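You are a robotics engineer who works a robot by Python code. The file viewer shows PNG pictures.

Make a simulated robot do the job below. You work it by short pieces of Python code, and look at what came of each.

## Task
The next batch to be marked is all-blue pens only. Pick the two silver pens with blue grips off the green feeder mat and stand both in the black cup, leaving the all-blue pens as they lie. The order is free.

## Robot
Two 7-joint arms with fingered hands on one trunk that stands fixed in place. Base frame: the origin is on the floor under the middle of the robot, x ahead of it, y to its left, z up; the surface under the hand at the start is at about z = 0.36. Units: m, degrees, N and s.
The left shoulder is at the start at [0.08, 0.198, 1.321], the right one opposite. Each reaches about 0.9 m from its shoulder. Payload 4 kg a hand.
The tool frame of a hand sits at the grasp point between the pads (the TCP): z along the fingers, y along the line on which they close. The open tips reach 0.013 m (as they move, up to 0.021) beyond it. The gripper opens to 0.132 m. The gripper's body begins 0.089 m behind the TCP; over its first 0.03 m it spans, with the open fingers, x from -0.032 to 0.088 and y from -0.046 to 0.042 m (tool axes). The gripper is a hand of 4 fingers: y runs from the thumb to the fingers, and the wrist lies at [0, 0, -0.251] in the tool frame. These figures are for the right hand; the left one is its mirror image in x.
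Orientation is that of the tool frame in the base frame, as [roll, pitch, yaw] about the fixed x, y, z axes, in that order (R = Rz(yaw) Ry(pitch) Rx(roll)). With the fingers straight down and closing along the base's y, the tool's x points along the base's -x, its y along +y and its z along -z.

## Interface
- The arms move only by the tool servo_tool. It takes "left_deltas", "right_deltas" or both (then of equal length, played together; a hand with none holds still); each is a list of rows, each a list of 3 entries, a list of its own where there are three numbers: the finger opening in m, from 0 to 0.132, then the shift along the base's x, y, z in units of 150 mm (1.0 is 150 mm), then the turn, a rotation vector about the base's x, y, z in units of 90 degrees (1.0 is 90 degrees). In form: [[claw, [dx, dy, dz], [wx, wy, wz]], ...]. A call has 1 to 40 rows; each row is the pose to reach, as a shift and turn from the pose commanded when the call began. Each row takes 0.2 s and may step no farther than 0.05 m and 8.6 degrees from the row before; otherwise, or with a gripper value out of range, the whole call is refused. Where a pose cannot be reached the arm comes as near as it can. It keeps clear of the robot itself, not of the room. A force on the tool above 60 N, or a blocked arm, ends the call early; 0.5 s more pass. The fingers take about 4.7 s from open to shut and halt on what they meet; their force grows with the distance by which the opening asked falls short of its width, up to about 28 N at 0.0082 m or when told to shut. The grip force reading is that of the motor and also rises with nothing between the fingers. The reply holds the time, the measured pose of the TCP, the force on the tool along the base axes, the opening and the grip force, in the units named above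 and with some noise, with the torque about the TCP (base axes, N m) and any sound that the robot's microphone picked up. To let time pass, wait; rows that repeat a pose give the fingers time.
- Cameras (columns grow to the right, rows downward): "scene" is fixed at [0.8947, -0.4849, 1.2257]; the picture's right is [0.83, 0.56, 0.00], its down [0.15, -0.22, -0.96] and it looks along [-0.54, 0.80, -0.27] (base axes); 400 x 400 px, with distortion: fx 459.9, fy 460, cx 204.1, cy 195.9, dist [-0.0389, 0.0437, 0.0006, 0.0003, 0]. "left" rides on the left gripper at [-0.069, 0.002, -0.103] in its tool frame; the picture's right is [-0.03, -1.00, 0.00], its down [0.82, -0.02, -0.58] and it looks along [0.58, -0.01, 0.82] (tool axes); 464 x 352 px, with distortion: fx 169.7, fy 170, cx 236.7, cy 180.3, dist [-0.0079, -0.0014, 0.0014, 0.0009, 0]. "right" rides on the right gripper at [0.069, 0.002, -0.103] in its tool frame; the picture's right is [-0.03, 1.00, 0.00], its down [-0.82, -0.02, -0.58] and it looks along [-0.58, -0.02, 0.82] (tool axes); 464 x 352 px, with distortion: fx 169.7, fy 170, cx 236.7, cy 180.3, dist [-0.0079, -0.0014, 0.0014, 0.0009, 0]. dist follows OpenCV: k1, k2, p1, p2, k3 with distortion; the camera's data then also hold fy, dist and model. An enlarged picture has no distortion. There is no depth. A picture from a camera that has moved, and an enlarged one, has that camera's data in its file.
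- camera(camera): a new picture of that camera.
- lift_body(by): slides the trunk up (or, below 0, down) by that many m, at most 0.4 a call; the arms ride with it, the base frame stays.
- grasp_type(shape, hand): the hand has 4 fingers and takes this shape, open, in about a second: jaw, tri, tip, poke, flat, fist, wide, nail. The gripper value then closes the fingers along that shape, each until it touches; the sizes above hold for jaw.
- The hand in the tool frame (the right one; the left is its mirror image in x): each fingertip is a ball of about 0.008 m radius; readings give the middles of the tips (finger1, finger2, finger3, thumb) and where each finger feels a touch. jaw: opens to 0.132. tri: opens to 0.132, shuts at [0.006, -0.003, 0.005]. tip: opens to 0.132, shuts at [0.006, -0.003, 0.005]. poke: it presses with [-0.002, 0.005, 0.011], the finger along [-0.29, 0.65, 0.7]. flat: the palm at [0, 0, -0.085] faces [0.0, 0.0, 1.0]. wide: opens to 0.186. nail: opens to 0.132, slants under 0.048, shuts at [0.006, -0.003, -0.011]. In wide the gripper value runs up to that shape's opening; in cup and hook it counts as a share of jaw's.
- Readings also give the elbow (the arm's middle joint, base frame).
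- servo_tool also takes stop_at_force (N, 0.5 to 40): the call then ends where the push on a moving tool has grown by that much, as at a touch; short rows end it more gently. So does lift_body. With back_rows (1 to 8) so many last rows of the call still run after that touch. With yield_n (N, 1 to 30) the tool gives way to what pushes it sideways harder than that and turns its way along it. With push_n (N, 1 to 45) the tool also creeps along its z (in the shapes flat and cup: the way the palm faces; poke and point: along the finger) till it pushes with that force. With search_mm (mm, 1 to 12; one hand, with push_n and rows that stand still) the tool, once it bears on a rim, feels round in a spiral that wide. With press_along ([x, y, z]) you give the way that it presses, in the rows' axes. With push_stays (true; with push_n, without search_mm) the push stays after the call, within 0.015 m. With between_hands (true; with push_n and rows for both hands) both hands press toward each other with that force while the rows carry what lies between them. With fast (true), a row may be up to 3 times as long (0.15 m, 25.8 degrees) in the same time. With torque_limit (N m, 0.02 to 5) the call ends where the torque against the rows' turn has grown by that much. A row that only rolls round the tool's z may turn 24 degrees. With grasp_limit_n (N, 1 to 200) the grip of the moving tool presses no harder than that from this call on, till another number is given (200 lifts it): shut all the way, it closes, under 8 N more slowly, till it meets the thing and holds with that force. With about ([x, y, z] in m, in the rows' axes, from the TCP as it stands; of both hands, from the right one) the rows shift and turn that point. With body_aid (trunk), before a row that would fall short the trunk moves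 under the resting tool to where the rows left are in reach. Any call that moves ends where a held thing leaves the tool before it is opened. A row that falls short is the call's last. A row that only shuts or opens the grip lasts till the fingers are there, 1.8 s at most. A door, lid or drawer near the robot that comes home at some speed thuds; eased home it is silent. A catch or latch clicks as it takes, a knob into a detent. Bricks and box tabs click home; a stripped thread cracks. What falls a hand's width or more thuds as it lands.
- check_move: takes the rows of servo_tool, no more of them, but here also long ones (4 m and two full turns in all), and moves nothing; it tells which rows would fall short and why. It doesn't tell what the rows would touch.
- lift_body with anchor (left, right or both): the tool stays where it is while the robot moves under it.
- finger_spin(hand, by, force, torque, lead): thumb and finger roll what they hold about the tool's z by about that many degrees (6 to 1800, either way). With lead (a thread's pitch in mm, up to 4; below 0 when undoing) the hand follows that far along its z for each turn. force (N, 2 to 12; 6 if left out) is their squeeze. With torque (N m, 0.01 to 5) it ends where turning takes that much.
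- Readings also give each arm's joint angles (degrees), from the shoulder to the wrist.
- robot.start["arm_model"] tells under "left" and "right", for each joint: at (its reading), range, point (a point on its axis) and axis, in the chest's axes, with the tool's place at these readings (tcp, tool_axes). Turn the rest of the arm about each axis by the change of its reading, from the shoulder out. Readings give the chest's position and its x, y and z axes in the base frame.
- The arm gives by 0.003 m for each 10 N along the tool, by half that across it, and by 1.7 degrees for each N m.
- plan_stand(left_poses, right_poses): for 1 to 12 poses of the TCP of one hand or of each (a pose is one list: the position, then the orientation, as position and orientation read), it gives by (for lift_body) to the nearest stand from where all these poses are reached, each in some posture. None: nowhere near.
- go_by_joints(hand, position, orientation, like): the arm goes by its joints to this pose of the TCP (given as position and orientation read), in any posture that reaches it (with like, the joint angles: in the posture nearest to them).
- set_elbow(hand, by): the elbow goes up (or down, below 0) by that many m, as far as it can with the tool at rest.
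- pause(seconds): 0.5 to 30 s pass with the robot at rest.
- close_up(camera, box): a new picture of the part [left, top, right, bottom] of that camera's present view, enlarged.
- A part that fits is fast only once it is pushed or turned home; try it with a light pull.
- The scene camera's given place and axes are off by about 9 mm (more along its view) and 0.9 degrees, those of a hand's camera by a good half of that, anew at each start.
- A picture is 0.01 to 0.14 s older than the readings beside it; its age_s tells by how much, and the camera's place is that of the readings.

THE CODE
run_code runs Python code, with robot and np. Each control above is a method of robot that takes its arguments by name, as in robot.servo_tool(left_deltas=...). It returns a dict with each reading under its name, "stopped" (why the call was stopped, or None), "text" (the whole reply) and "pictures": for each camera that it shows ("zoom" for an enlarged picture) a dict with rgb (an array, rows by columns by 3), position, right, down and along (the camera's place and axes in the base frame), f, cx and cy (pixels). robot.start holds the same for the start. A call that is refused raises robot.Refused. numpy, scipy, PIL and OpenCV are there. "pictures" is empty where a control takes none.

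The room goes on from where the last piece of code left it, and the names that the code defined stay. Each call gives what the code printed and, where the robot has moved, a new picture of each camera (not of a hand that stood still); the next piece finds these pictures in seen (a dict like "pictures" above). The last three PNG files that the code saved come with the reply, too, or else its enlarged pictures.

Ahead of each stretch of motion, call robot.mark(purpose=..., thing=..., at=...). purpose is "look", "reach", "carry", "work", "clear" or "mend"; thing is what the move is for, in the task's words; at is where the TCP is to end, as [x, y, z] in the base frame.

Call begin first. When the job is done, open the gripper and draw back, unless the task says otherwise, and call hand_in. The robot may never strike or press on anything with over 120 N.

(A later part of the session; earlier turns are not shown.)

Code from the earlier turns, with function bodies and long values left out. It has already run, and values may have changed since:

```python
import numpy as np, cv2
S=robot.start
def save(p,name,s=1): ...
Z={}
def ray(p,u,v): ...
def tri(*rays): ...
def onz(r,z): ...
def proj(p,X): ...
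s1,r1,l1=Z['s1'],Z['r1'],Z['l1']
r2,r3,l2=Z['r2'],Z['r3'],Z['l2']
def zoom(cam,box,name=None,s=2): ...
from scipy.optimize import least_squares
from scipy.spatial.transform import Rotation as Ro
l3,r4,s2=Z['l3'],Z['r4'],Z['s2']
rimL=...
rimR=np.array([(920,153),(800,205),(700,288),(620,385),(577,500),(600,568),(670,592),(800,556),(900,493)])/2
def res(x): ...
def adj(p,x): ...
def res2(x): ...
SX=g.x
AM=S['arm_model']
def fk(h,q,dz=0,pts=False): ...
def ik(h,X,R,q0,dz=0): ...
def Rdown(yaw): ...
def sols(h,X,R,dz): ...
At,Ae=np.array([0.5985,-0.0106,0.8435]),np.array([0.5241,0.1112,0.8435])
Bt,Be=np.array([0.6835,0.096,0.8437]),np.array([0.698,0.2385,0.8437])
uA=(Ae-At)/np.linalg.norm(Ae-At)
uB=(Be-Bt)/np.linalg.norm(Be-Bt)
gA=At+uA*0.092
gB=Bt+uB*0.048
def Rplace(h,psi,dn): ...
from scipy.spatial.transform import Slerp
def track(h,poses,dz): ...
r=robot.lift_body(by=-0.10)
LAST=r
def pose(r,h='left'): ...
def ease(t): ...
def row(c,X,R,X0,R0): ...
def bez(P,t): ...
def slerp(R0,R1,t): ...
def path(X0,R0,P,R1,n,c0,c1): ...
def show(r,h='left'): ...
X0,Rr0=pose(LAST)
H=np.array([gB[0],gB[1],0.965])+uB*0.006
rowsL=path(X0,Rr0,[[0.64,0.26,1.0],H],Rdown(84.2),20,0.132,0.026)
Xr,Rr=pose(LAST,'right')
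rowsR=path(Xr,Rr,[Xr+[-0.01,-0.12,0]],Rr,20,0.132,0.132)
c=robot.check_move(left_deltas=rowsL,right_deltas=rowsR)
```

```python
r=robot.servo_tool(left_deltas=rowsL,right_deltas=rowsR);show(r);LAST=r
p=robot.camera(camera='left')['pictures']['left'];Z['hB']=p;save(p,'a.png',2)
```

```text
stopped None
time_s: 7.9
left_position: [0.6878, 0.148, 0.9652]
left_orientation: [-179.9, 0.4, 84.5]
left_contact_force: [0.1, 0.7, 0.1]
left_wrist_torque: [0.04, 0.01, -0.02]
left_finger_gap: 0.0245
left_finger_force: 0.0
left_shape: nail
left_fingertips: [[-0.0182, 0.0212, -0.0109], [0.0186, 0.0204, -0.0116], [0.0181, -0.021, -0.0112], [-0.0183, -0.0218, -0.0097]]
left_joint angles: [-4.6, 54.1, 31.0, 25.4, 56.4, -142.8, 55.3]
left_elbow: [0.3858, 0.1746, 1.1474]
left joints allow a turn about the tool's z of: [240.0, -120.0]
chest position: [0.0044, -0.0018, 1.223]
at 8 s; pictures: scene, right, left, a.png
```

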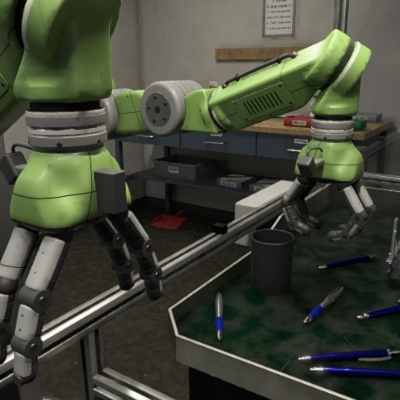

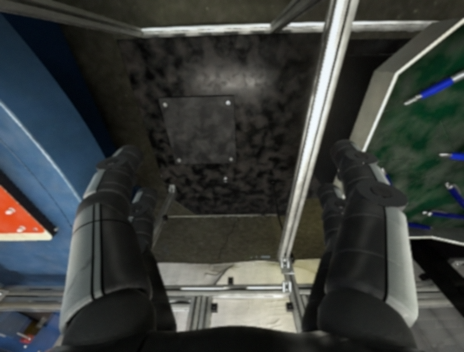

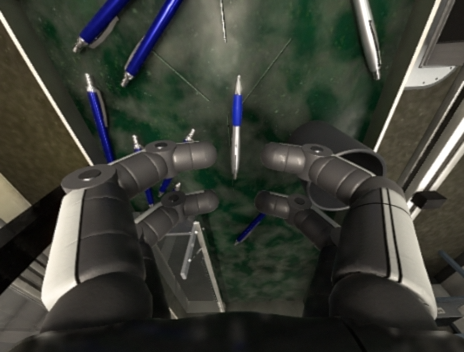

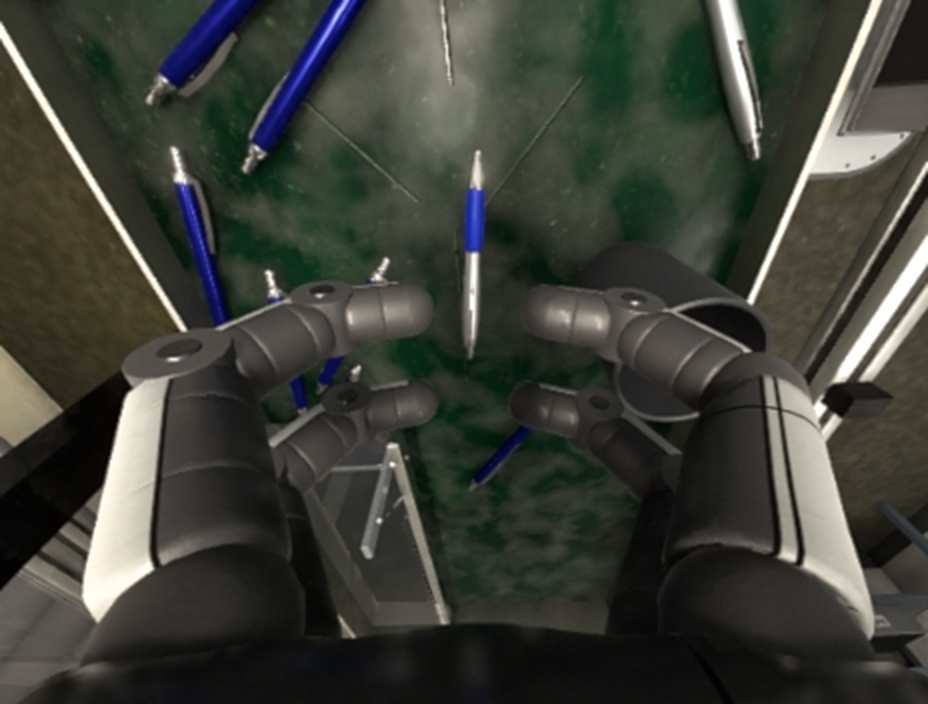

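```python
zoom('scene',[270,150,390,270],'s5');zoom('left',[250,100,440,260],'l4');zoom('left',[175,60,305,190],'l5')
print({k:v for k,v in Z['hB'].items() if k!='rgb'})
X,R=pose(LAST);tips=X+np.array(LAST['left_fingertips'])@R.T
print(tips);print(proj(Z['hB'],tips)*2);print(proj(Z['l4'],tips)*2);print(proj(adj(Z['s5'],SX),tips)*2)
```

```text
{'position': array([0.6802, 0.0797, 1.0675]), 'right': array([-0.9975,  0.0713,  0.0011]), 'down': array([0.059 , 0.8165, 0.5744]), 'along': array([ 0.04  ,  0.573 , -0.8186]), 'f': 169.7, 'cx': 236.7, 'cy': 180.3, 'fy': 170.0, 'dist': array([-0.0079, -0.0014,  0.0014,  0.0009,  0.    ]), 'model': 'radial', 'age_s': 0.094}
[[0.7072 0.1279 0.9762]
 [0.7099 0.1646 0.9766]
 [0.6687 0.1681 0.9763]
 [0.6644 0.1319 0.9751]]
[[396.1649 322.9502]
 [408.7373 412.3608]
 [521.5918 412.7167]
 [536.1648 323.792 ]]
[[-185.3672  275.7331]
 [-157.7471  470.8515]
 [  88.8076  471.5615]
 [ 120.7216  277.6621]]
[[418.4975 584.6694]
 [482.877  535.1701]
 [313.6035 498.8137]
 [238.8886 546.3361]]
at 8 s; pictures: s5.png, l4.png, l5.png
```

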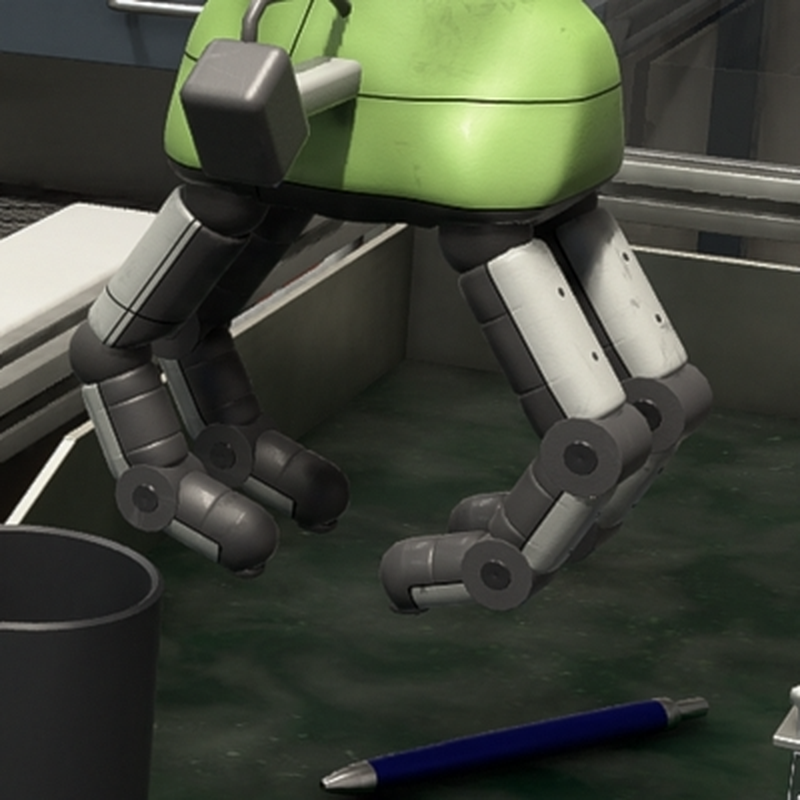

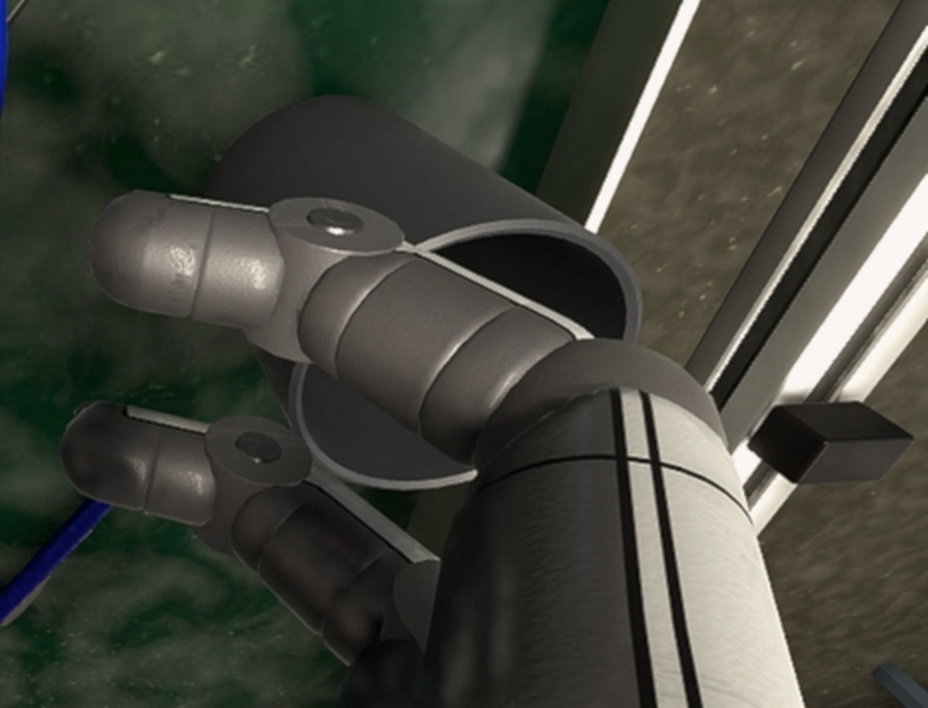

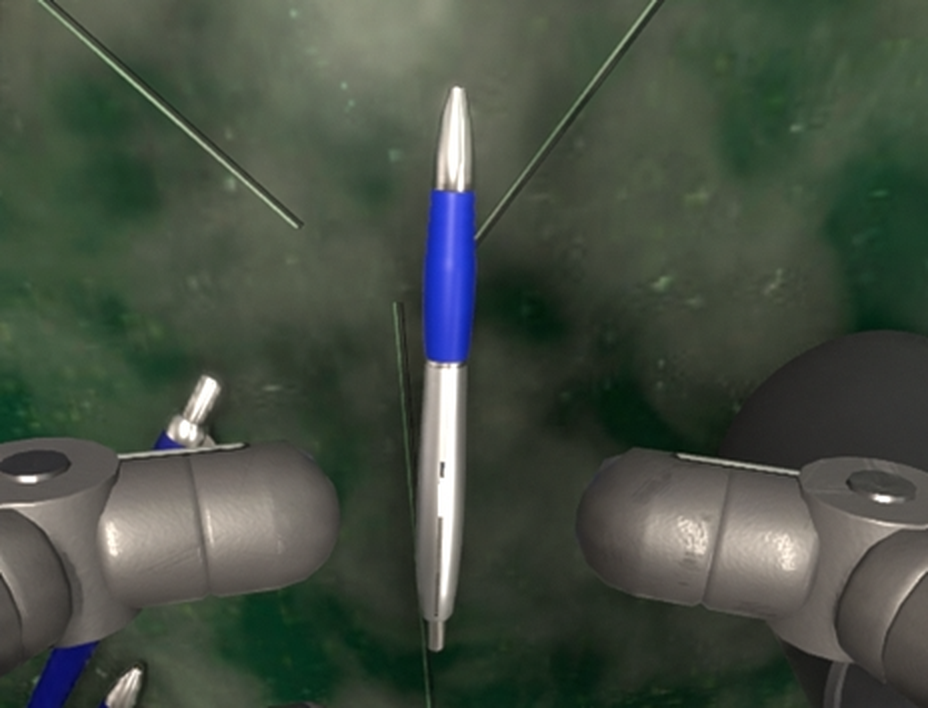

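```python
X,R=pose(LAST)
def ontoolx(r,x,X,R):
    o,d=r;o=R.T@(o-X);d=R.T@d;return o+d*(x-o[0])/d[0]
s5=adj(Z['s5'],SX);l4,l5,hB=Z['l4'],Z['l5'],Z['hB']
for n,uv,x in(('tip1',(413,572),-.018),('tipT',(243,538),-.018),('dip1',(493,575),-.028),('pip1',(578,457),-.029),('dipT',(144,497),-.028),('pipT',(110,355),-.018),('pipT out',(69,355),-.022),('nail1',(405,614),-.018),('dip1 under',(497,611),-.028)):
    print(n,ontoolx(ray(s5,uv[0]/2,(uv[1]+10)/2),x,X,R))
for n,uv,x in(('dipT',(333,221),-.028),('dip3',(258,447),.008)):
    print(n,ontoolx(ray(l4,uv[0]/2,uv[1]/2),x,X,R))
for n,uv,x in(('dip1',(320,291),-.028),('pip1',(178,351),-.029),('pip1 out',(122,365),-.029),('dip2',(346,398),.008)):
    print(n,ontoolx(ray(hB,uv[0]/2,uv[1]/2),x,X,R))
print(proj(l5,tips)*2)
for n,uv,uv3 in(('tip',(457,87),(73,168)),('g0',(453,191),(122,172)),('g1',(447,363),(206,178)),('end',(436,650),(391,193))):
    P=onz(ray(l5,uv[0]/2,uv[1]/2),.8437);print(n,P,R.T@(P-X),tri(ray(l5,uv[0]/2,uv[1]/2),ray(r3,*uv3)))
print('tip LL',tri(ray(l5,457/2,87/2),ray(l1,309,11)))
print('A end',tri(ray(hB,755/2,158/2),ray(l2,57,265)))
print('width',np.linalg.norm(onz(ray(l5,425/2,280/2),.8437)-onz(ray(l5,476/2,280/2),.8437)),np.linalg.norm(onz(ray(l5,425/2,365/2),.8437)-onz(ray(l5,467/2,365/2),.8437)),np.linalg.norm(onz(ray(l5,420/2,480/2),.8437)-onz(ray(l5,466/2,480/2),.8437)))
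P=onz(ray(l5,105,189),.843);print('blue2',P,R.T@(P-X))
rim4=np.array([(440,240),(520,219),(590,233),(632,275),(642,315),(400,490),(330,470),(289,400)])/2
def res(x):
    out=[]
    for p,pts in((l3,rimL),(l4,rim4)):
        for uv in pts: out.append(np.linalg.norm(onz(ray(p,*uv),x[2])[:2]-x[:2])-x[3])
    return out
f=least_squares(res,[.58,.18,.94,.04]);print('cup',f.x,np.abs(f.fun).max(),R.T@(f.x[:3]-X))
```

```text
tip1 [-0.018   0.0198 -0.0111]
tipT [-0.018  -0.0209 -0.0094]
dip1 [-0.028   0.0415 -0.0188]
pip1 [-0.029   0.0574 -0.0489]
dipT [-0.028  -0.0412 -0.0175]
pipT [-0.018  -0.0571 -0.0459]
pipT out [-0.022  -0.0656 -0.0453]
nail1 [-0.018   0.0188 -0.001 ]
dip1 under [-0.028   0.0431 -0.011 ]
dipT [-0.028  -0.0489 -0.0104]
dip3 [ 0.008  -0.0459 -0.0155]
dip1 [-0.028   0.0423 -0.0105]
pip1 [-0.029   0.0594 -0.0436]
pip1 out [-0.029   0.0668 -0.0488]
dip2 [ 0.008   0.0399 -0.0162]
[[237.294  554.2929]
 [271.5081 795.9934]
 [576.9247 796.8729]
 [616.4576 556.6824]]
tip [0.6787 0.0926 0.8437] [-0.0552 -0.0035  0.1219] (array([0.6794, 0.0918, 0.8501]), [0.0007, 0.0007])
g0 [0.6808 0.112  0.8437] [-0.0357 -0.0033  0.1218] (array([0.6809, 0.1105, 0.8538]), [0.0001, 0.0001])
g1 [0.6848 0.1495 0.8437] [ 0.002  -0.0029  0.1215] (array([0.6844, 0.1462, 0.8548]), [0.0003, 0.0003])
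end [0.6941 0.2339 0.8437] [ 0.0869 -0.0017  0.1209] (array([0.6927, 0.226 , 0.8564]), [0.0009, 0.0009])
tip LL (array([0.6821, 0.0938, 0.8419]), [0.0035, 0.0035])
A end (array([0.5231, 0.1081, 0.8426]), [0.0031, 0.0031])
width 0.011793087406682258 0.010227781423313957 0.012069217722295321
blue2 [0.7433 0.1492 0.843 ] [0.0074 0.0554 0.1221]
cup [0.5824 0.1888 0.9289 0.0384] 0.005009083672774736 [ 0.0307 -0.1087  0.0362]
at 8 s; pictures: none, as the robot has not moved
```

```python
zoom('left',[175,125,305,225],'l6');zoom('left',[60,0,240,150],'l7');zoom('left',[215,0,405,145],'l8')
```

```text
at 8 s; pictures: l6.png, l7.png, l8.png
```

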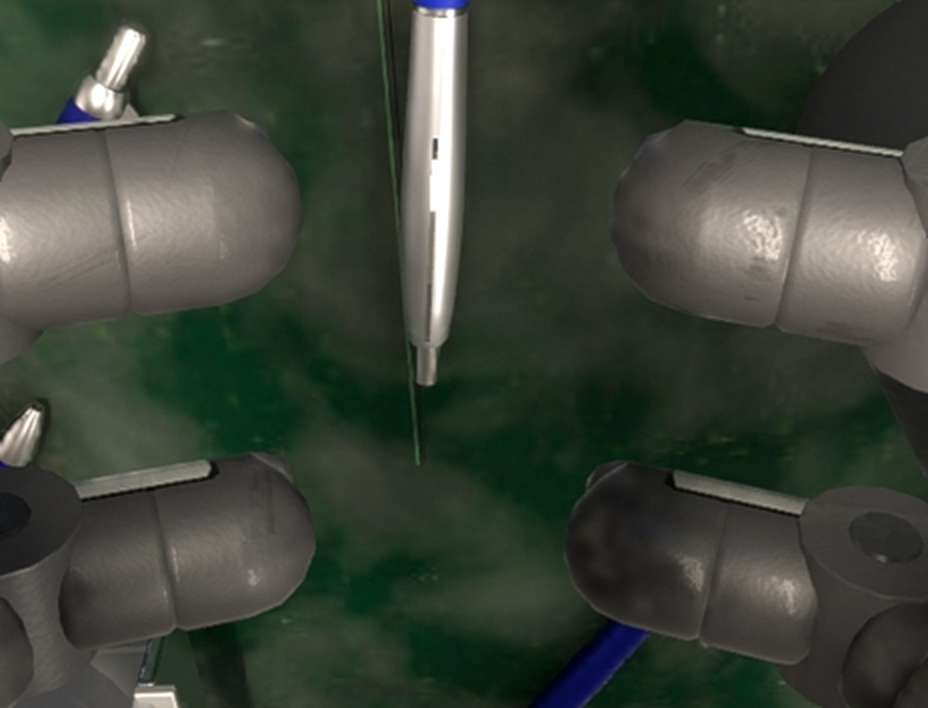

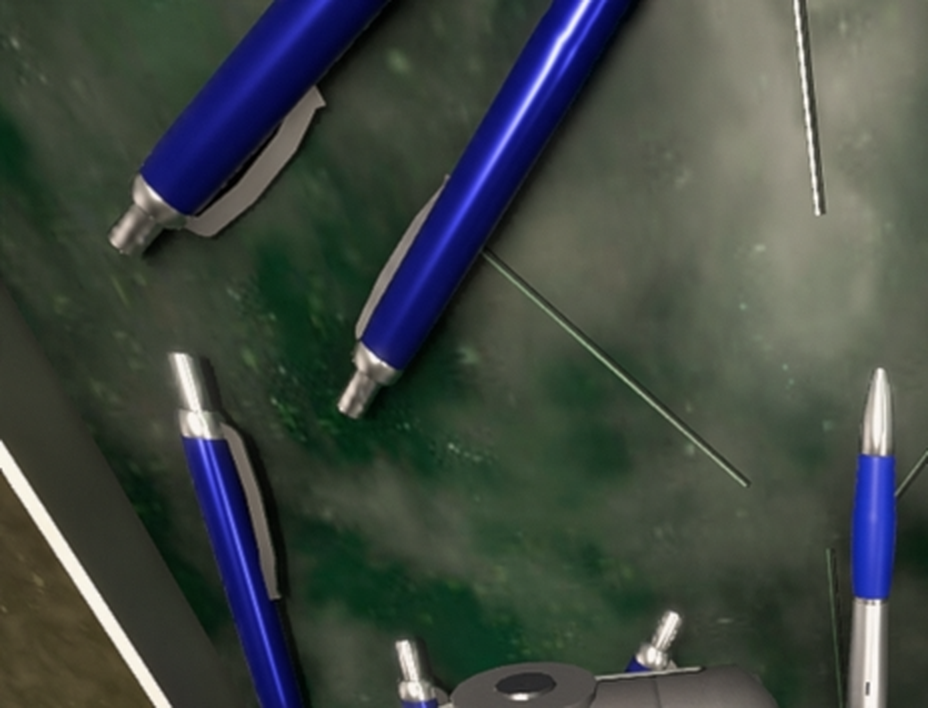

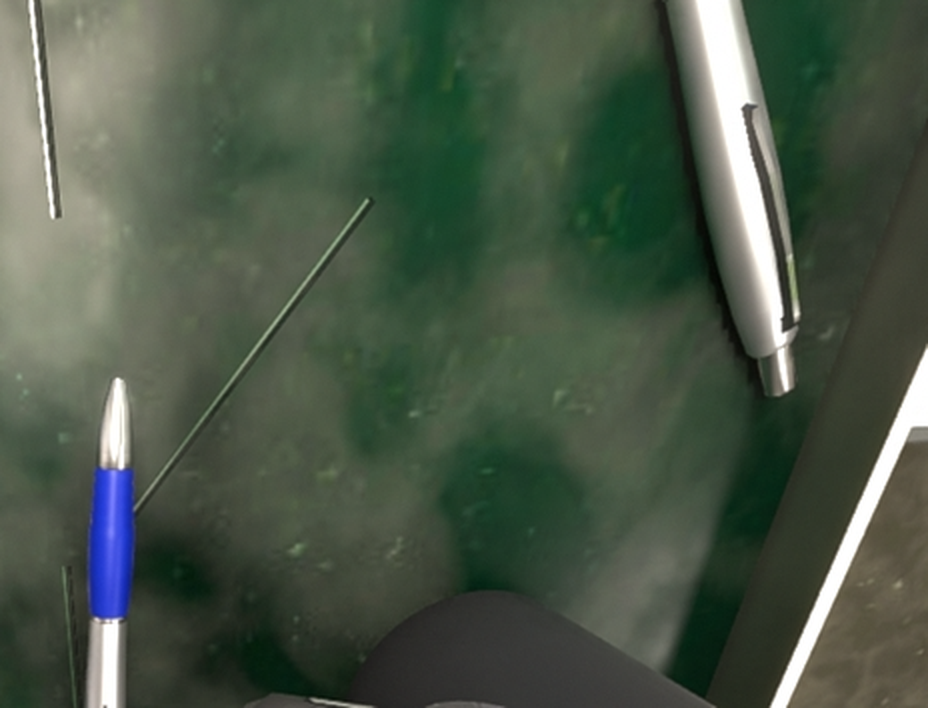

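```python
save(r1,'a.png',2.5);save(l1,'b.png',2.5);print(proj(Z['l6'],tips)*2, Z['l6']['f'])
```

```text
[[167.1975 259.2907]
 [211.9545 575.47  ]
 [611.4835 576.6205]
 [663.1983 262.4166]] 600.7
at 8 s; pictures: a.png, b.png
```

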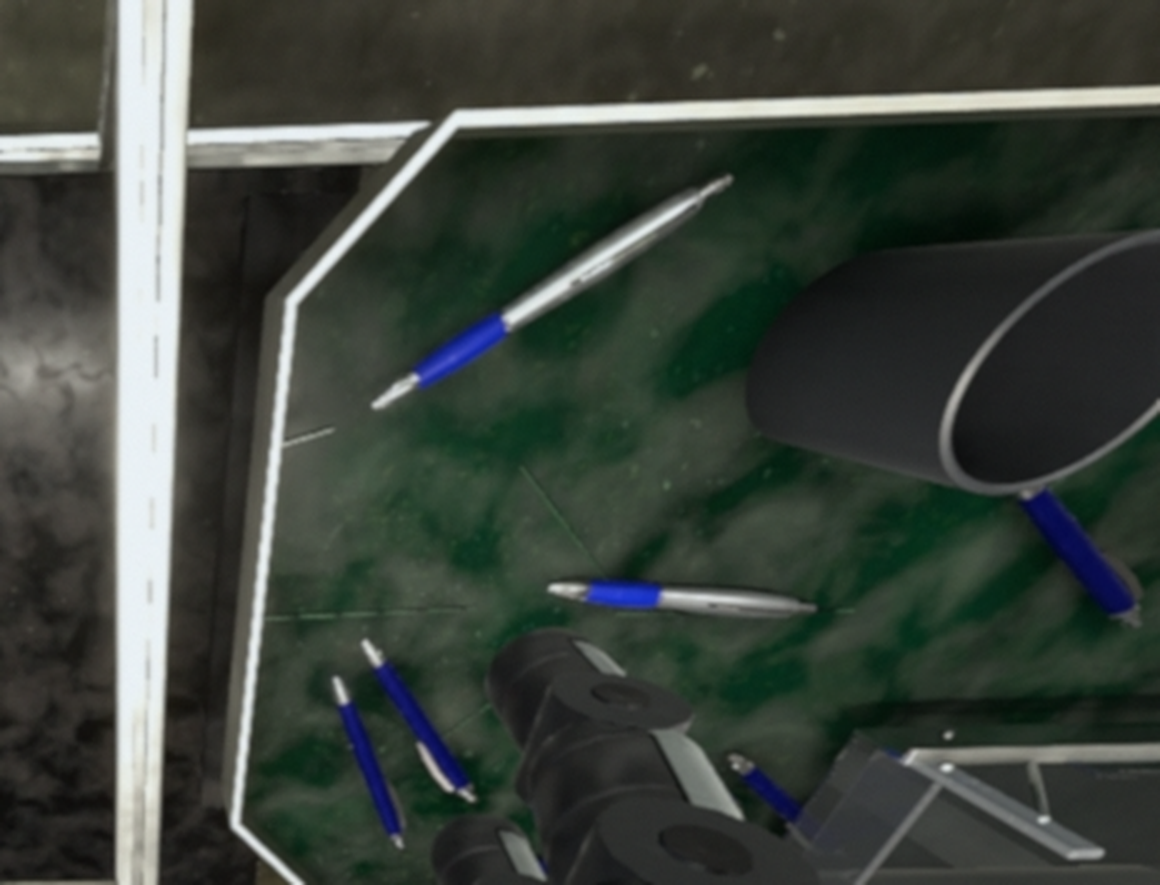

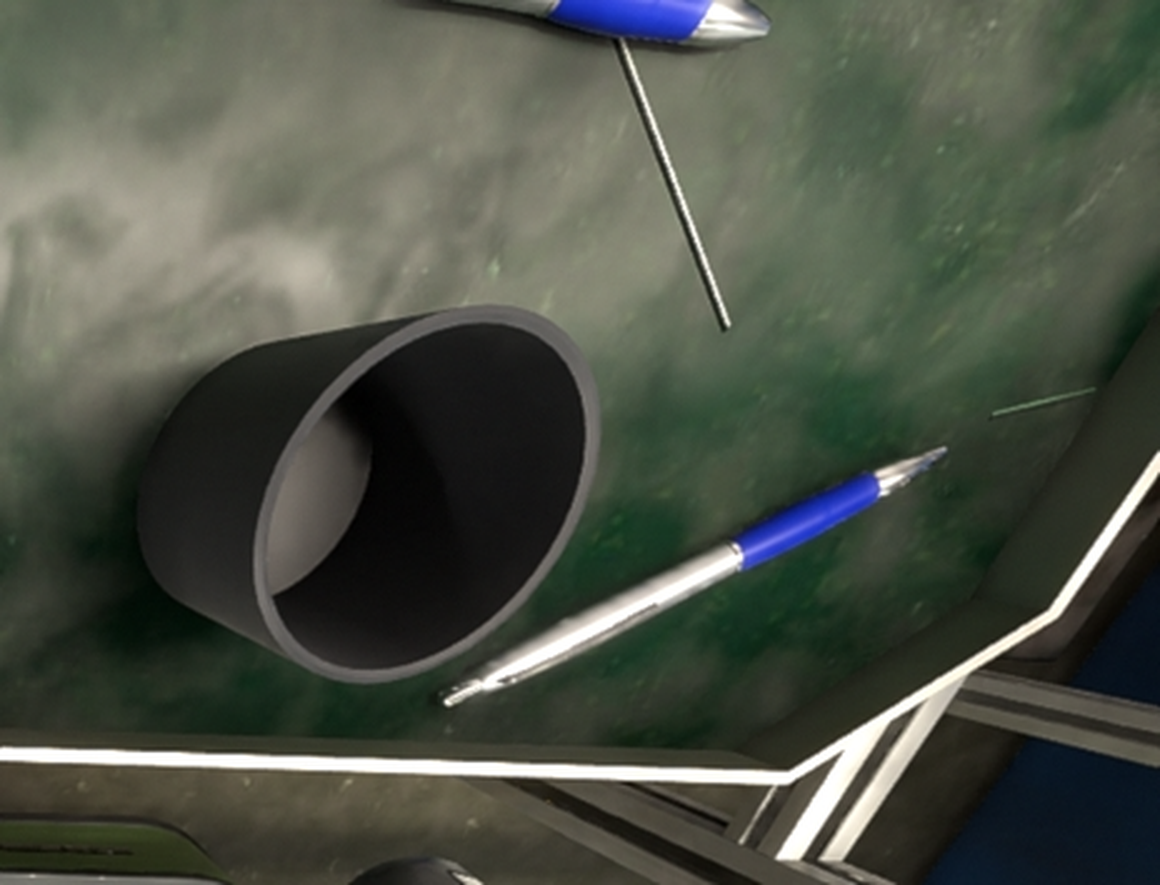

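```python
Z['L0']=S['pictures']['left'];Z['R0']=S['pictures']['right'];Z['S0']=S['pictures']['scene']
def camof(n): return {'l':0,'h':0,'r':1,'s':2}[n[0].lower()]
def cal(p,x):
    q=dict(p);C=np.stack([p['right'],p['down'],p['along']],1)
    q['position']=p['position']+C@x[:3];C=C@Ro.from_rotvec(x[3:]).as_matrix()
    q['right'],q['down'],q['along']=C.T;return q
def o(n,u,v,s): return (n,(u+.5)/s-.5,(v+.5)/s-.5)
OBS={
'Atip':[o('r2',55,298,1),o('l2',414,88,1),o('s1',78,557,2)],
'Ag0':[o('r2',97,271,1),o('l2',363,112,1)],
'Ag1':[o('r2',181,218,1),o('l2',267,160,1)],
'Aend':[o('r2',399,78,1),o('l2',59,264,1),o('l8',779,389,2),o('s1',76,362,2)],
'Btip':[o('r3',73,168,1),o('l5',457,88,2),o('l1',770,27,2.5),o('s3',238,760,2)],
'Bend':[o('r3',390,193,1),o('l5',436,648,2),o('s3',444,573,2)],
'm1':[o('r3',43,24,1),o('l8',371,200,2),o('l1',727,328,2.5),o('s3',8,767,2)],
'm2':[o('r3',153,199,1),o('l5',397,303,2),o('s3',348,727,2)],
'm3':[o('r3',436,195,1),o('l6',418,464,2),o('s3',479,562,2)],
'm4':[o('r1',470,608,2.5),o('l8',56,217,2),o('s1',415,550,2)],
'm5':[o('l5',301,226,2),o('s1',535,498,2)],
'm6':[o('r1',333,430,2.5),o('l1',991,416,2.5)],
'b2':[o('l5',211,380,2),o('s3',522,735,2)],
'b3':[o('l6',38,405,2),o('s3',737,648,2),o('r5',215,238,2)],
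'b4':[o('l7',349,412,2),o('r1',474,800,2.5)],
'b5':[o('l7',122,245,2),o('r1',401,847,2.5)],
'b1':[o('L0',674,91,2.5),o('s3',314,467,2)],
'c1':[o('r1',457,117,2.5),o('l1',790,778,2.5),o('S0',424,773,2.5)],
'c2':[o('r1',290,300,2.5),o('l1',1053,615,2.5),o('S0',442,838,2.5)],
}
FIX=[(tips[0],o('l6',206,210,2)),(tips[1],o('l6',238,534,2)),(tips[2],o('l6',646,545,2)),(tips[3],o('l6',708,218,2)),
     (tips[0],o('s5',413,572,2)),(tips[3],o('s5',243,538,2)),(tips[2],o('s5',317,490,2))]
names=list(OBS)
rimpts=[('l3',rimL),('l4',rim4),('r4',rimR),('s2',np.array([(185,190),(575,205),(380,122),(390,265),(250,141),(500,144),(260,246),(520,247)])/2)]
def ang(p,u,v,X):
    oo,d=ray(p,u,v);w=X-oo;return np.cross(w/np.linalg.norm(w),d)
def resb(x):
    cs=x[:18].reshape(3,6);cup=x[18:22];zm=x[22];P=x[23:].reshape(-1,3);out=[]
    cache={n:cal(Z[n],cs[camof(n)]) for n in Z}
    for n,Xp in zip(names,P):
        for (k,u,v) in OBS[n]: out+=list(ang(cache[k],u,v,Xp)/0.002)
        if n[0]=='m': out.append((Xp[2]-zm)/0.0003)
        if n[0] in 'ABb': out.append((Xp[2]-zm-0.0055)/0.001)
    for Xp,(k,u,v) in FIX: out+=list(ang(cache[k],u,v,Xp)/(0.004 if k[0]=='l' else 0.002))
    for k,pts in rimpts:
        for uv in pts: out.append((np.linalg.norm(onz(ray(cache[k],*uv),cup[2])[:2]-cup[:2])-cup[3])/0.001)
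    out+=list((cs/np.array([[.004]*3+[.007]*3]*2+[[.007]*3+[.012]*3])).ravel())
    return np.array(out)
x0=np.r_[np.zeros(18),.584,.19,.93,.038,.838,np.ravel([tri(*[ray(Z[k],u,v) for k,u,v in OBS[n]])[0] for n in names])]
fb=least_squares(resb,x0,loss='soft_l1',x_scale=0.003);x=fb.x
CS=x[:18].reshape(3,6);print(CS,'cup',x[18:22],'mat',x[22],'rms',np.sqrt(np.mean(fb.fun**2)),np.abs(fb.fun).max())
PT=dict(zip(names,x[23:].reshape(-1,3)))
for n in('Atip','Ag0','Ag1','Aend','Btip','Bend','b2','c1','c2'):print(n,PT[n],R.T@(PT[n]-X))
print('cup in tool',R.T@(x[18:21]-X))
hBc=cal(hB,CS[0]);s5c=cal(Z['s5'],CS[2]);l4c=cal(l4,CS[0])
for n,a,b in(('dip1',ray(hBc,160,145.5),(493,575)),('pip1',ray(hBc,89,175.5),(578,457)),('dipT',ray(l4c,166.5,110.5),(144,497)),('dip3',ray(l4c,129,223.5),(224,455))):
    P,e=tri(a,ray(s5c,b[0]/2,b[1]/2));print(n,R.T@(P-X),e)
```

```text
[[-0.0042  0.0035  0.0023 -0.0028  0.0071 -0.0036]
 [ 0.0011 -0.0029 -0.0013 -0.0095 -0.0016 -0.0059]
 [-0.0033  0.0079 -0.0127 -0.0083  0.0021  0.0106]] cup [0.5807 0.1926 0.9292 0.0383] mat 0.8351868097641513 rms 0.47766897869862596 2.7187073133744244
Atip [ 0.5974 -0.0109  0.8408] [-0.1659 -0.0746  0.1257]
Ag0 [0.5872 0.0059 0.8412] [-0.1503 -0.0863  0.1252]
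Ag1 [0.5678 0.0374 0.8417] [-0.1207 -0.1086  0.1246]
Aend [0.5221 0.11   0.841 ] [-0.0528 -0.161   0.1248]
Btip [0.6825 0.0974 0.8406] [-0.05   -0.0002  0.1249]
Bend [0.6969 0.2402 0.8409] [0.0935 0.0005 0.1236]
b2 [0.747  0.1553 0.8407] [0.0138 0.0585 0.1243]
c1 [ 0.5042 -0.006   0.8593] [-0.1701 -0.1678  0.1074]
c2 [ 0.5562 -0.0574  0.8592] [-0.2163 -0.1111  0.1077]
cup in tool [ 0.0344 -0.1108  0.036 ]
dip1 [-0.0271  0.0416 -0.0188] [0.0002, 0.0002]
pip1 [-0.0278  0.0576 -0.0489] [0.0, 0.0]
dipT [-0.027  -0.042  -0.0179] [0.0003, 0.0003]
dip3 [ 0.01   -0.0412 -0.0186] [0.0001, 0.0001]
at 8 s; pictures: none, as the robot has not moved
```

```python
CUP=x[18:20].copy();RIM=x[20];MAT=x[22]
X0,Rr0=pose(LAST)
T=X0+Rr0@np.array([-0.006,0.002,0.122]);T[2]=0.843;print(T)
robot.mark(purpose='reach',thing='silver pen with blue grip (far one)',at=[float(T[0]),float(T[1]),0.836])
rows=path(X0,Rr0,[[T[0],T[1],0.93],[T[0],T[1],0.88],T],Rr0,9,0.026,0.026)
r=robot.servo_tool(left_deltas=rows);show(r);LAST=r
zoom('left',[130,60,350,290],'l9');zoom('scene',[235,215,385,345],'s6')
```

```text
[0.6889 0.141  0.843 ]
stopped None
time_s: 10.0
left_position: [0.6881, 0.1388, 0.8424]
left_orientation: [-179.8, 0.4, 84.5]
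left_contact_force: [-0.4, 0.5, -1.0]
left_wrist_torque: [0.0, -0.02, 0.0]
left_finger_gap: 0.0246
left_finger_force: 0.1
left_shape: nail
left_fingertips: [[-0.0182, 0.0212, -0.0109], [0.0186, 0.0204, -0.0116], [0.0181, -0.021, -0.0112], [-0.0183, -0.0218, -0.0097]]
left_joint angles: [-5.2, 51.2, 16.3, 31.1, 42.4, -122.2, 41.9]
left_elbow: [0.3793, 0.1708, 1.0862]
left joints allow a turn about the tool's z of: [210.0, -140.0]
chest position: [0.0046, -0.0019, 1.223]
at 10 s; pictures: scene, left, l9.png, s6.png
```

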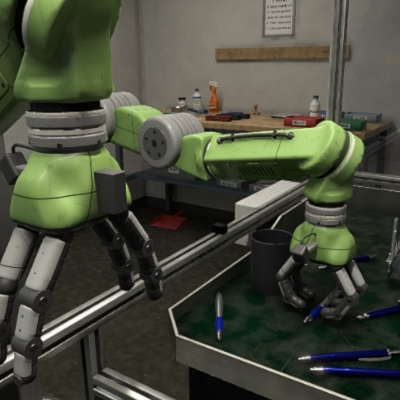

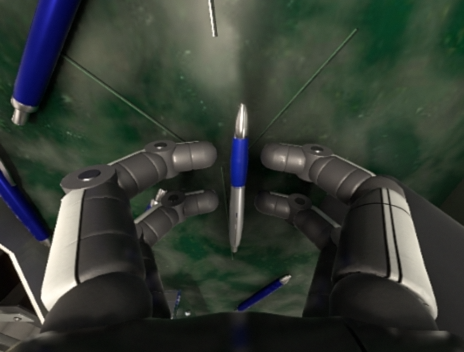

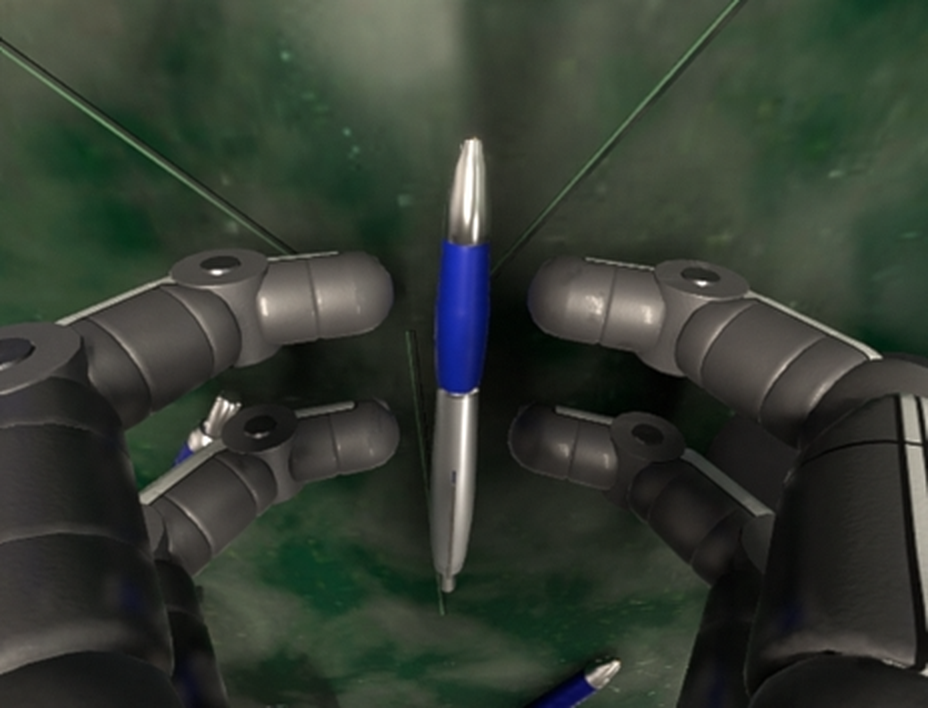

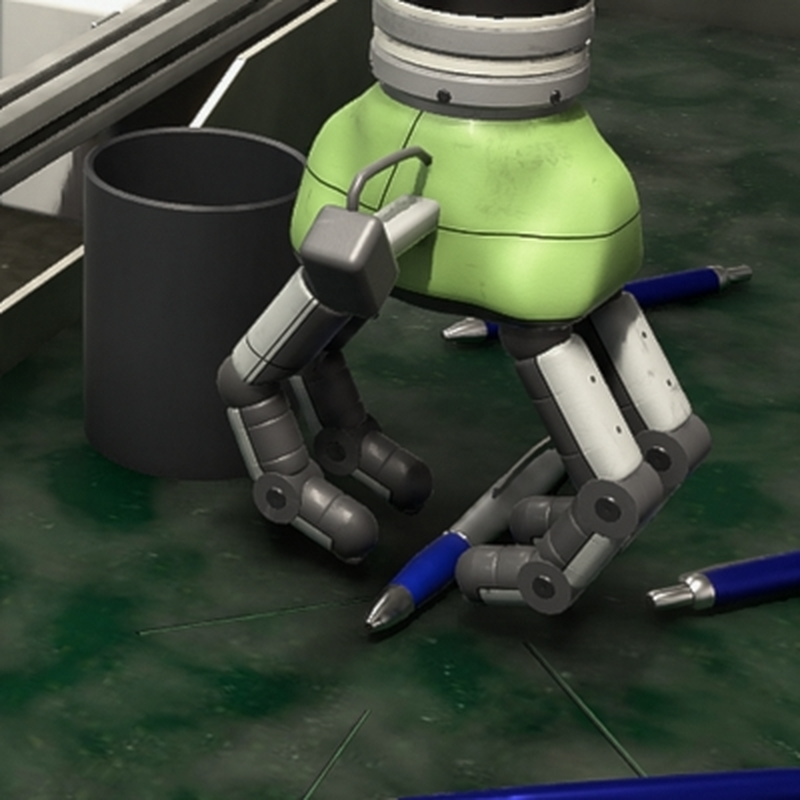

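```python
still=lambda c,n:[[c,[0,0,0],[0,0,0]] for _ in range(n)]
r=robot.servo_tool(left_deltas=still(0.026,5),push_n=3);show(r);LAST=r
if r['left_contact_force'][2]>1.2:
    r=robot.servo_tool(left_deltas=still(0.0,2),push_n=3,grasp_limit_n=5);show(r);LAST=r
zoom('left',[170,80,310,260],'l9');zoom('scene',[280,265,370,335],'s6')
```

```text
stopped None
time_s: 11.4
left_position: [0.6868, 0.1409, 0.8361]
left_orientation: [-179.8, 0.3, 84.5]
left_contact_force: [-0.2, 0.0, 0.6]
left_mean force: [0.2, -0.1, -0.13]
left_wrist_torque: [0.01, 0.0, 0.04]
left_finger_gap: 0.0246
left_finger_force: 0.0
left_shape: nail
left_fingertips: [[-0.0182, 0.0212, -0.0109], [0.0186, 0.0204, -0.0116], [0.0181, -0.021, -0.0112], [-0.0183, -0.0218, -0.0097]]
left_joint angles: [-5.3, 51.3, 15.4, 31.0, 41.6, -120.9, 41.2]
left_elbow: [0.3766, 0.17, 1.0852]
left joints allow a turn about the tool's z of: [210.0, -140.0]
chest position: [0.0046, -0.0019, 1.223]
at 11 s; pictures: scene, left, l9.png, s6.png
```

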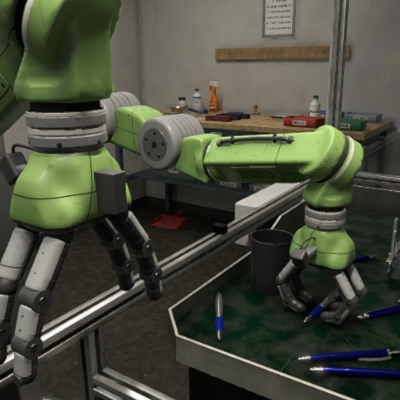

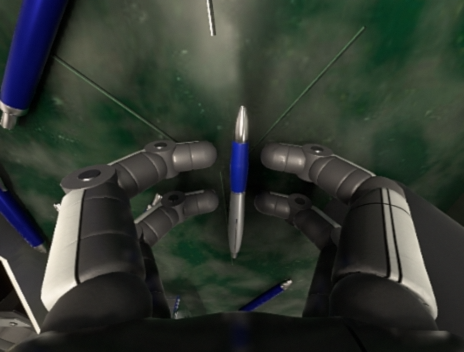

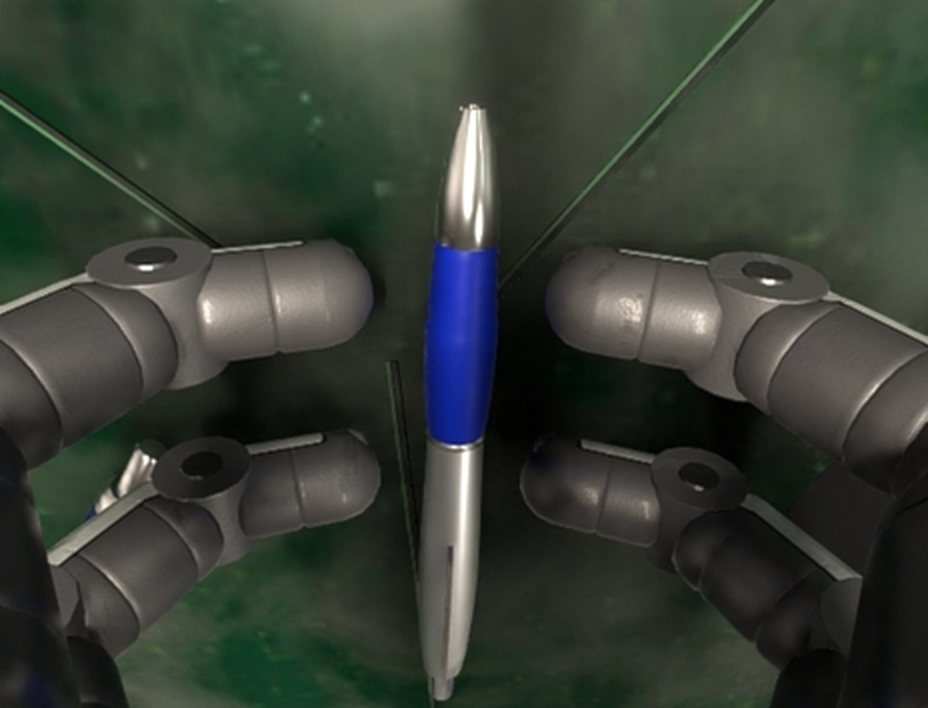

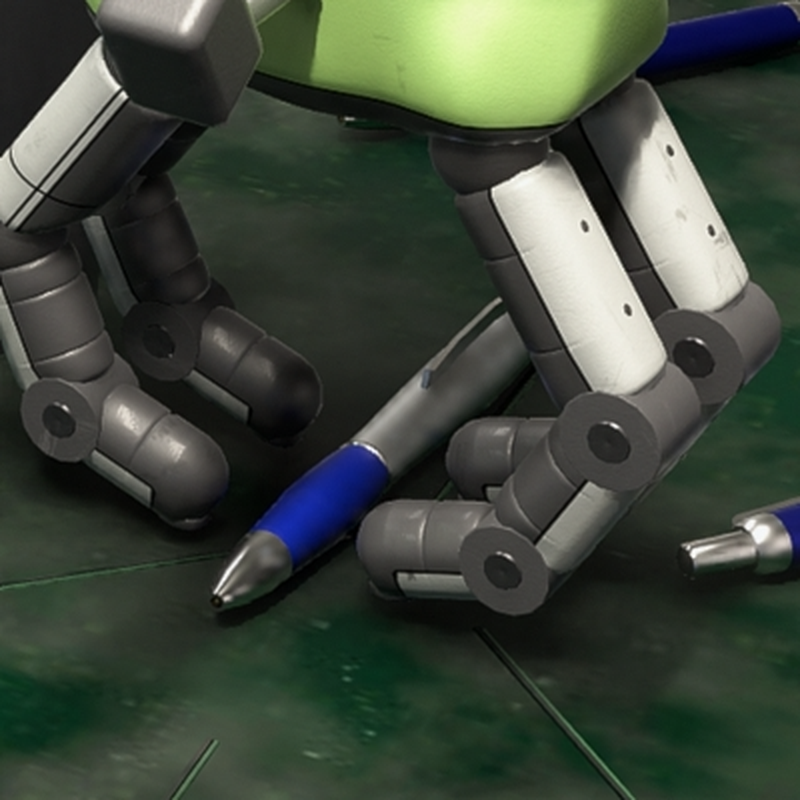

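```python
r=robot.servo_tool(left_deltas=still(0.026,4),push_n=3);show(r);LAST=r
if r['left_contact_force'][2]>1.2 or r['left_mean force'][2]>1.0:
    r=robot.servo_tool(left_deltas=still(0.0,2),push_n=3,grasp_limit_n=5);show(r);LAST=r
zoom('left',[170,80,310,260],'l9');zoom('scene',[280,265,370,335],'s6')
```

```text
stopped None
time_s: 12.5
left_position: [0.6872, 0.1394, 0.8323]
left_orientation: [-179.9, 0.4, 84.5]
left_contact_force: [0.6, 0.7, 0.3]
left_mean force: [0.11, -0.15, 0.07]
left_wrist_torque: [0.04, 0.04, -0.01]
left_finger_gap: 0.0247
left_finger_force: 0.1
left_shape: nail
left_fingertips: [[-0.0182, 0.0212, -0.0109], [0.0186, 0.0204, -0.0116], [0.0181, -0.021, -0.0112], [-0.0183, -0.0218, -0.0097]]
left_touch: [-, -, -, [-0.0169, -0.0177, -0.0027]]
left_joint angles: [-5.3, 51.5, 14.8, 30.9, 41.1, -119.9, 40.6]
left_elbow: [0.3766, 0.1695, 1.0846]
left joints allow a turn about the tool's z of: [210.0, -140.0]
chest position: [0.0045, -0.0018, 1.223]
at 13 s; pictures: scene, left, l9.png, s6.png
```

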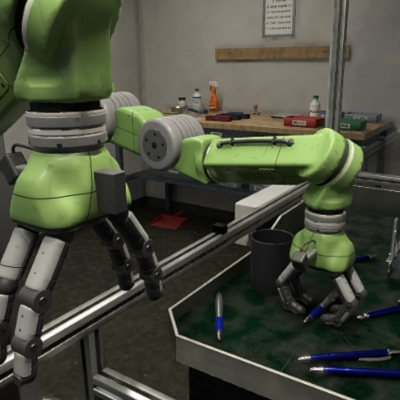

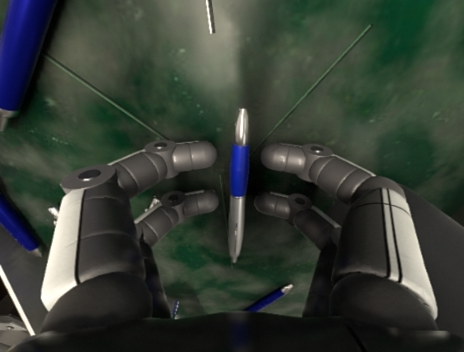

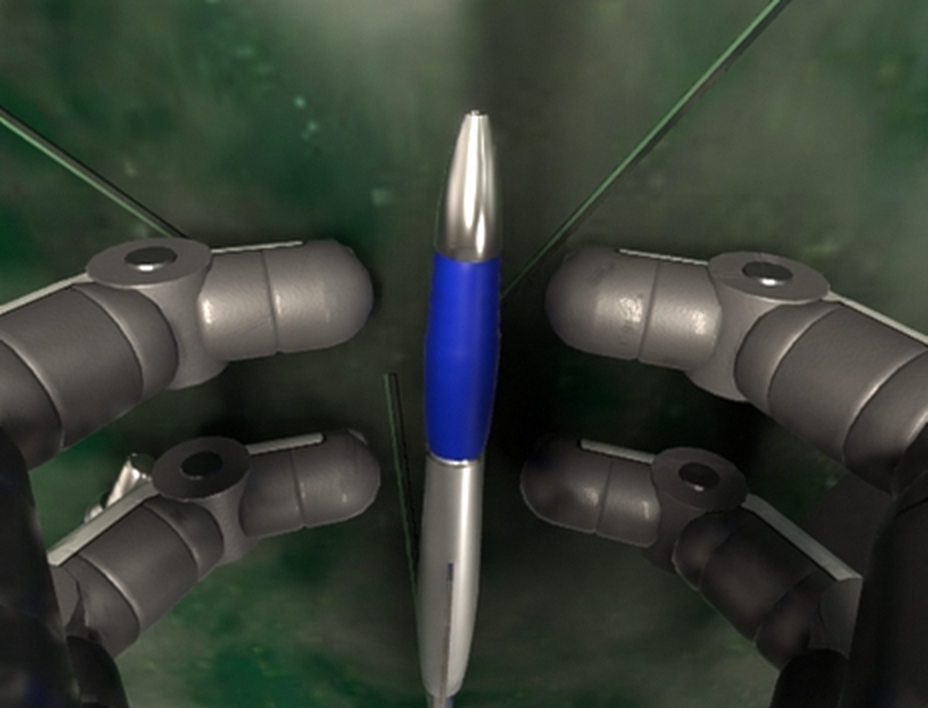

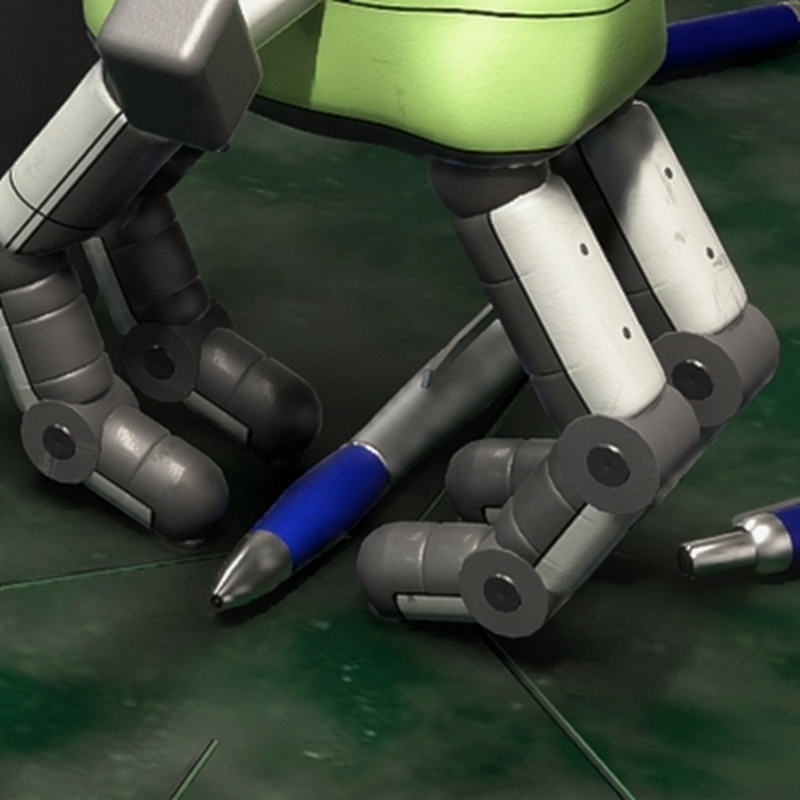

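```python
r=robot.servo_tool(left_deltas=still(0.026,2)+still(0.0,2),push_n=3,grasp_limit_n=5);show(r);LAST=r
zoom('left',[170,80,310,260],'l9');zoom('scene',[280,265,370,335],'s6')
```

```text
stopped None
time_s: 14.5
left_position: [0.6875, 0.1402, 0.8311]
left_orientation: [-179.9, 0.4, 84.5]
left_contact_force: [0.2, -0.8, 2.3]
left_mean force: [0.02, -0.39, 2.5]
left_wrist_torque: [0.03, -0.01, 0.02]
left_finger_gap: 0.009
left_finger_force: 5.4
left_shape: nail
left_fingertips: [[-0.018, 0.0105, -0.0112], [0.0181, 0.0109, -0.0125], [0.0176, -0.0107, -0.0121], [-0.0179, -0.0133, -0.0104]]
left_touch: [[-0.018, 0.0053, -0.0097], [0.019, 0.0065, -0.0109], [0.0173, -0.0054, -0.0099], [-0.0176, -0.0078, -0.0113]]
left_joint angles: [-5.2, 51.3, 14.8, 31.0, 41.0, -119.7, 40.5]
left_elbow: [0.3771, 0.1689, 1.0818]
left joints allow a turn about the tool's z of: [210.0, -140.0]
chest position: [0.0045, -0.002, 1.223]
at 15 s; pictures: scene, left, l9.png, s6.png
```

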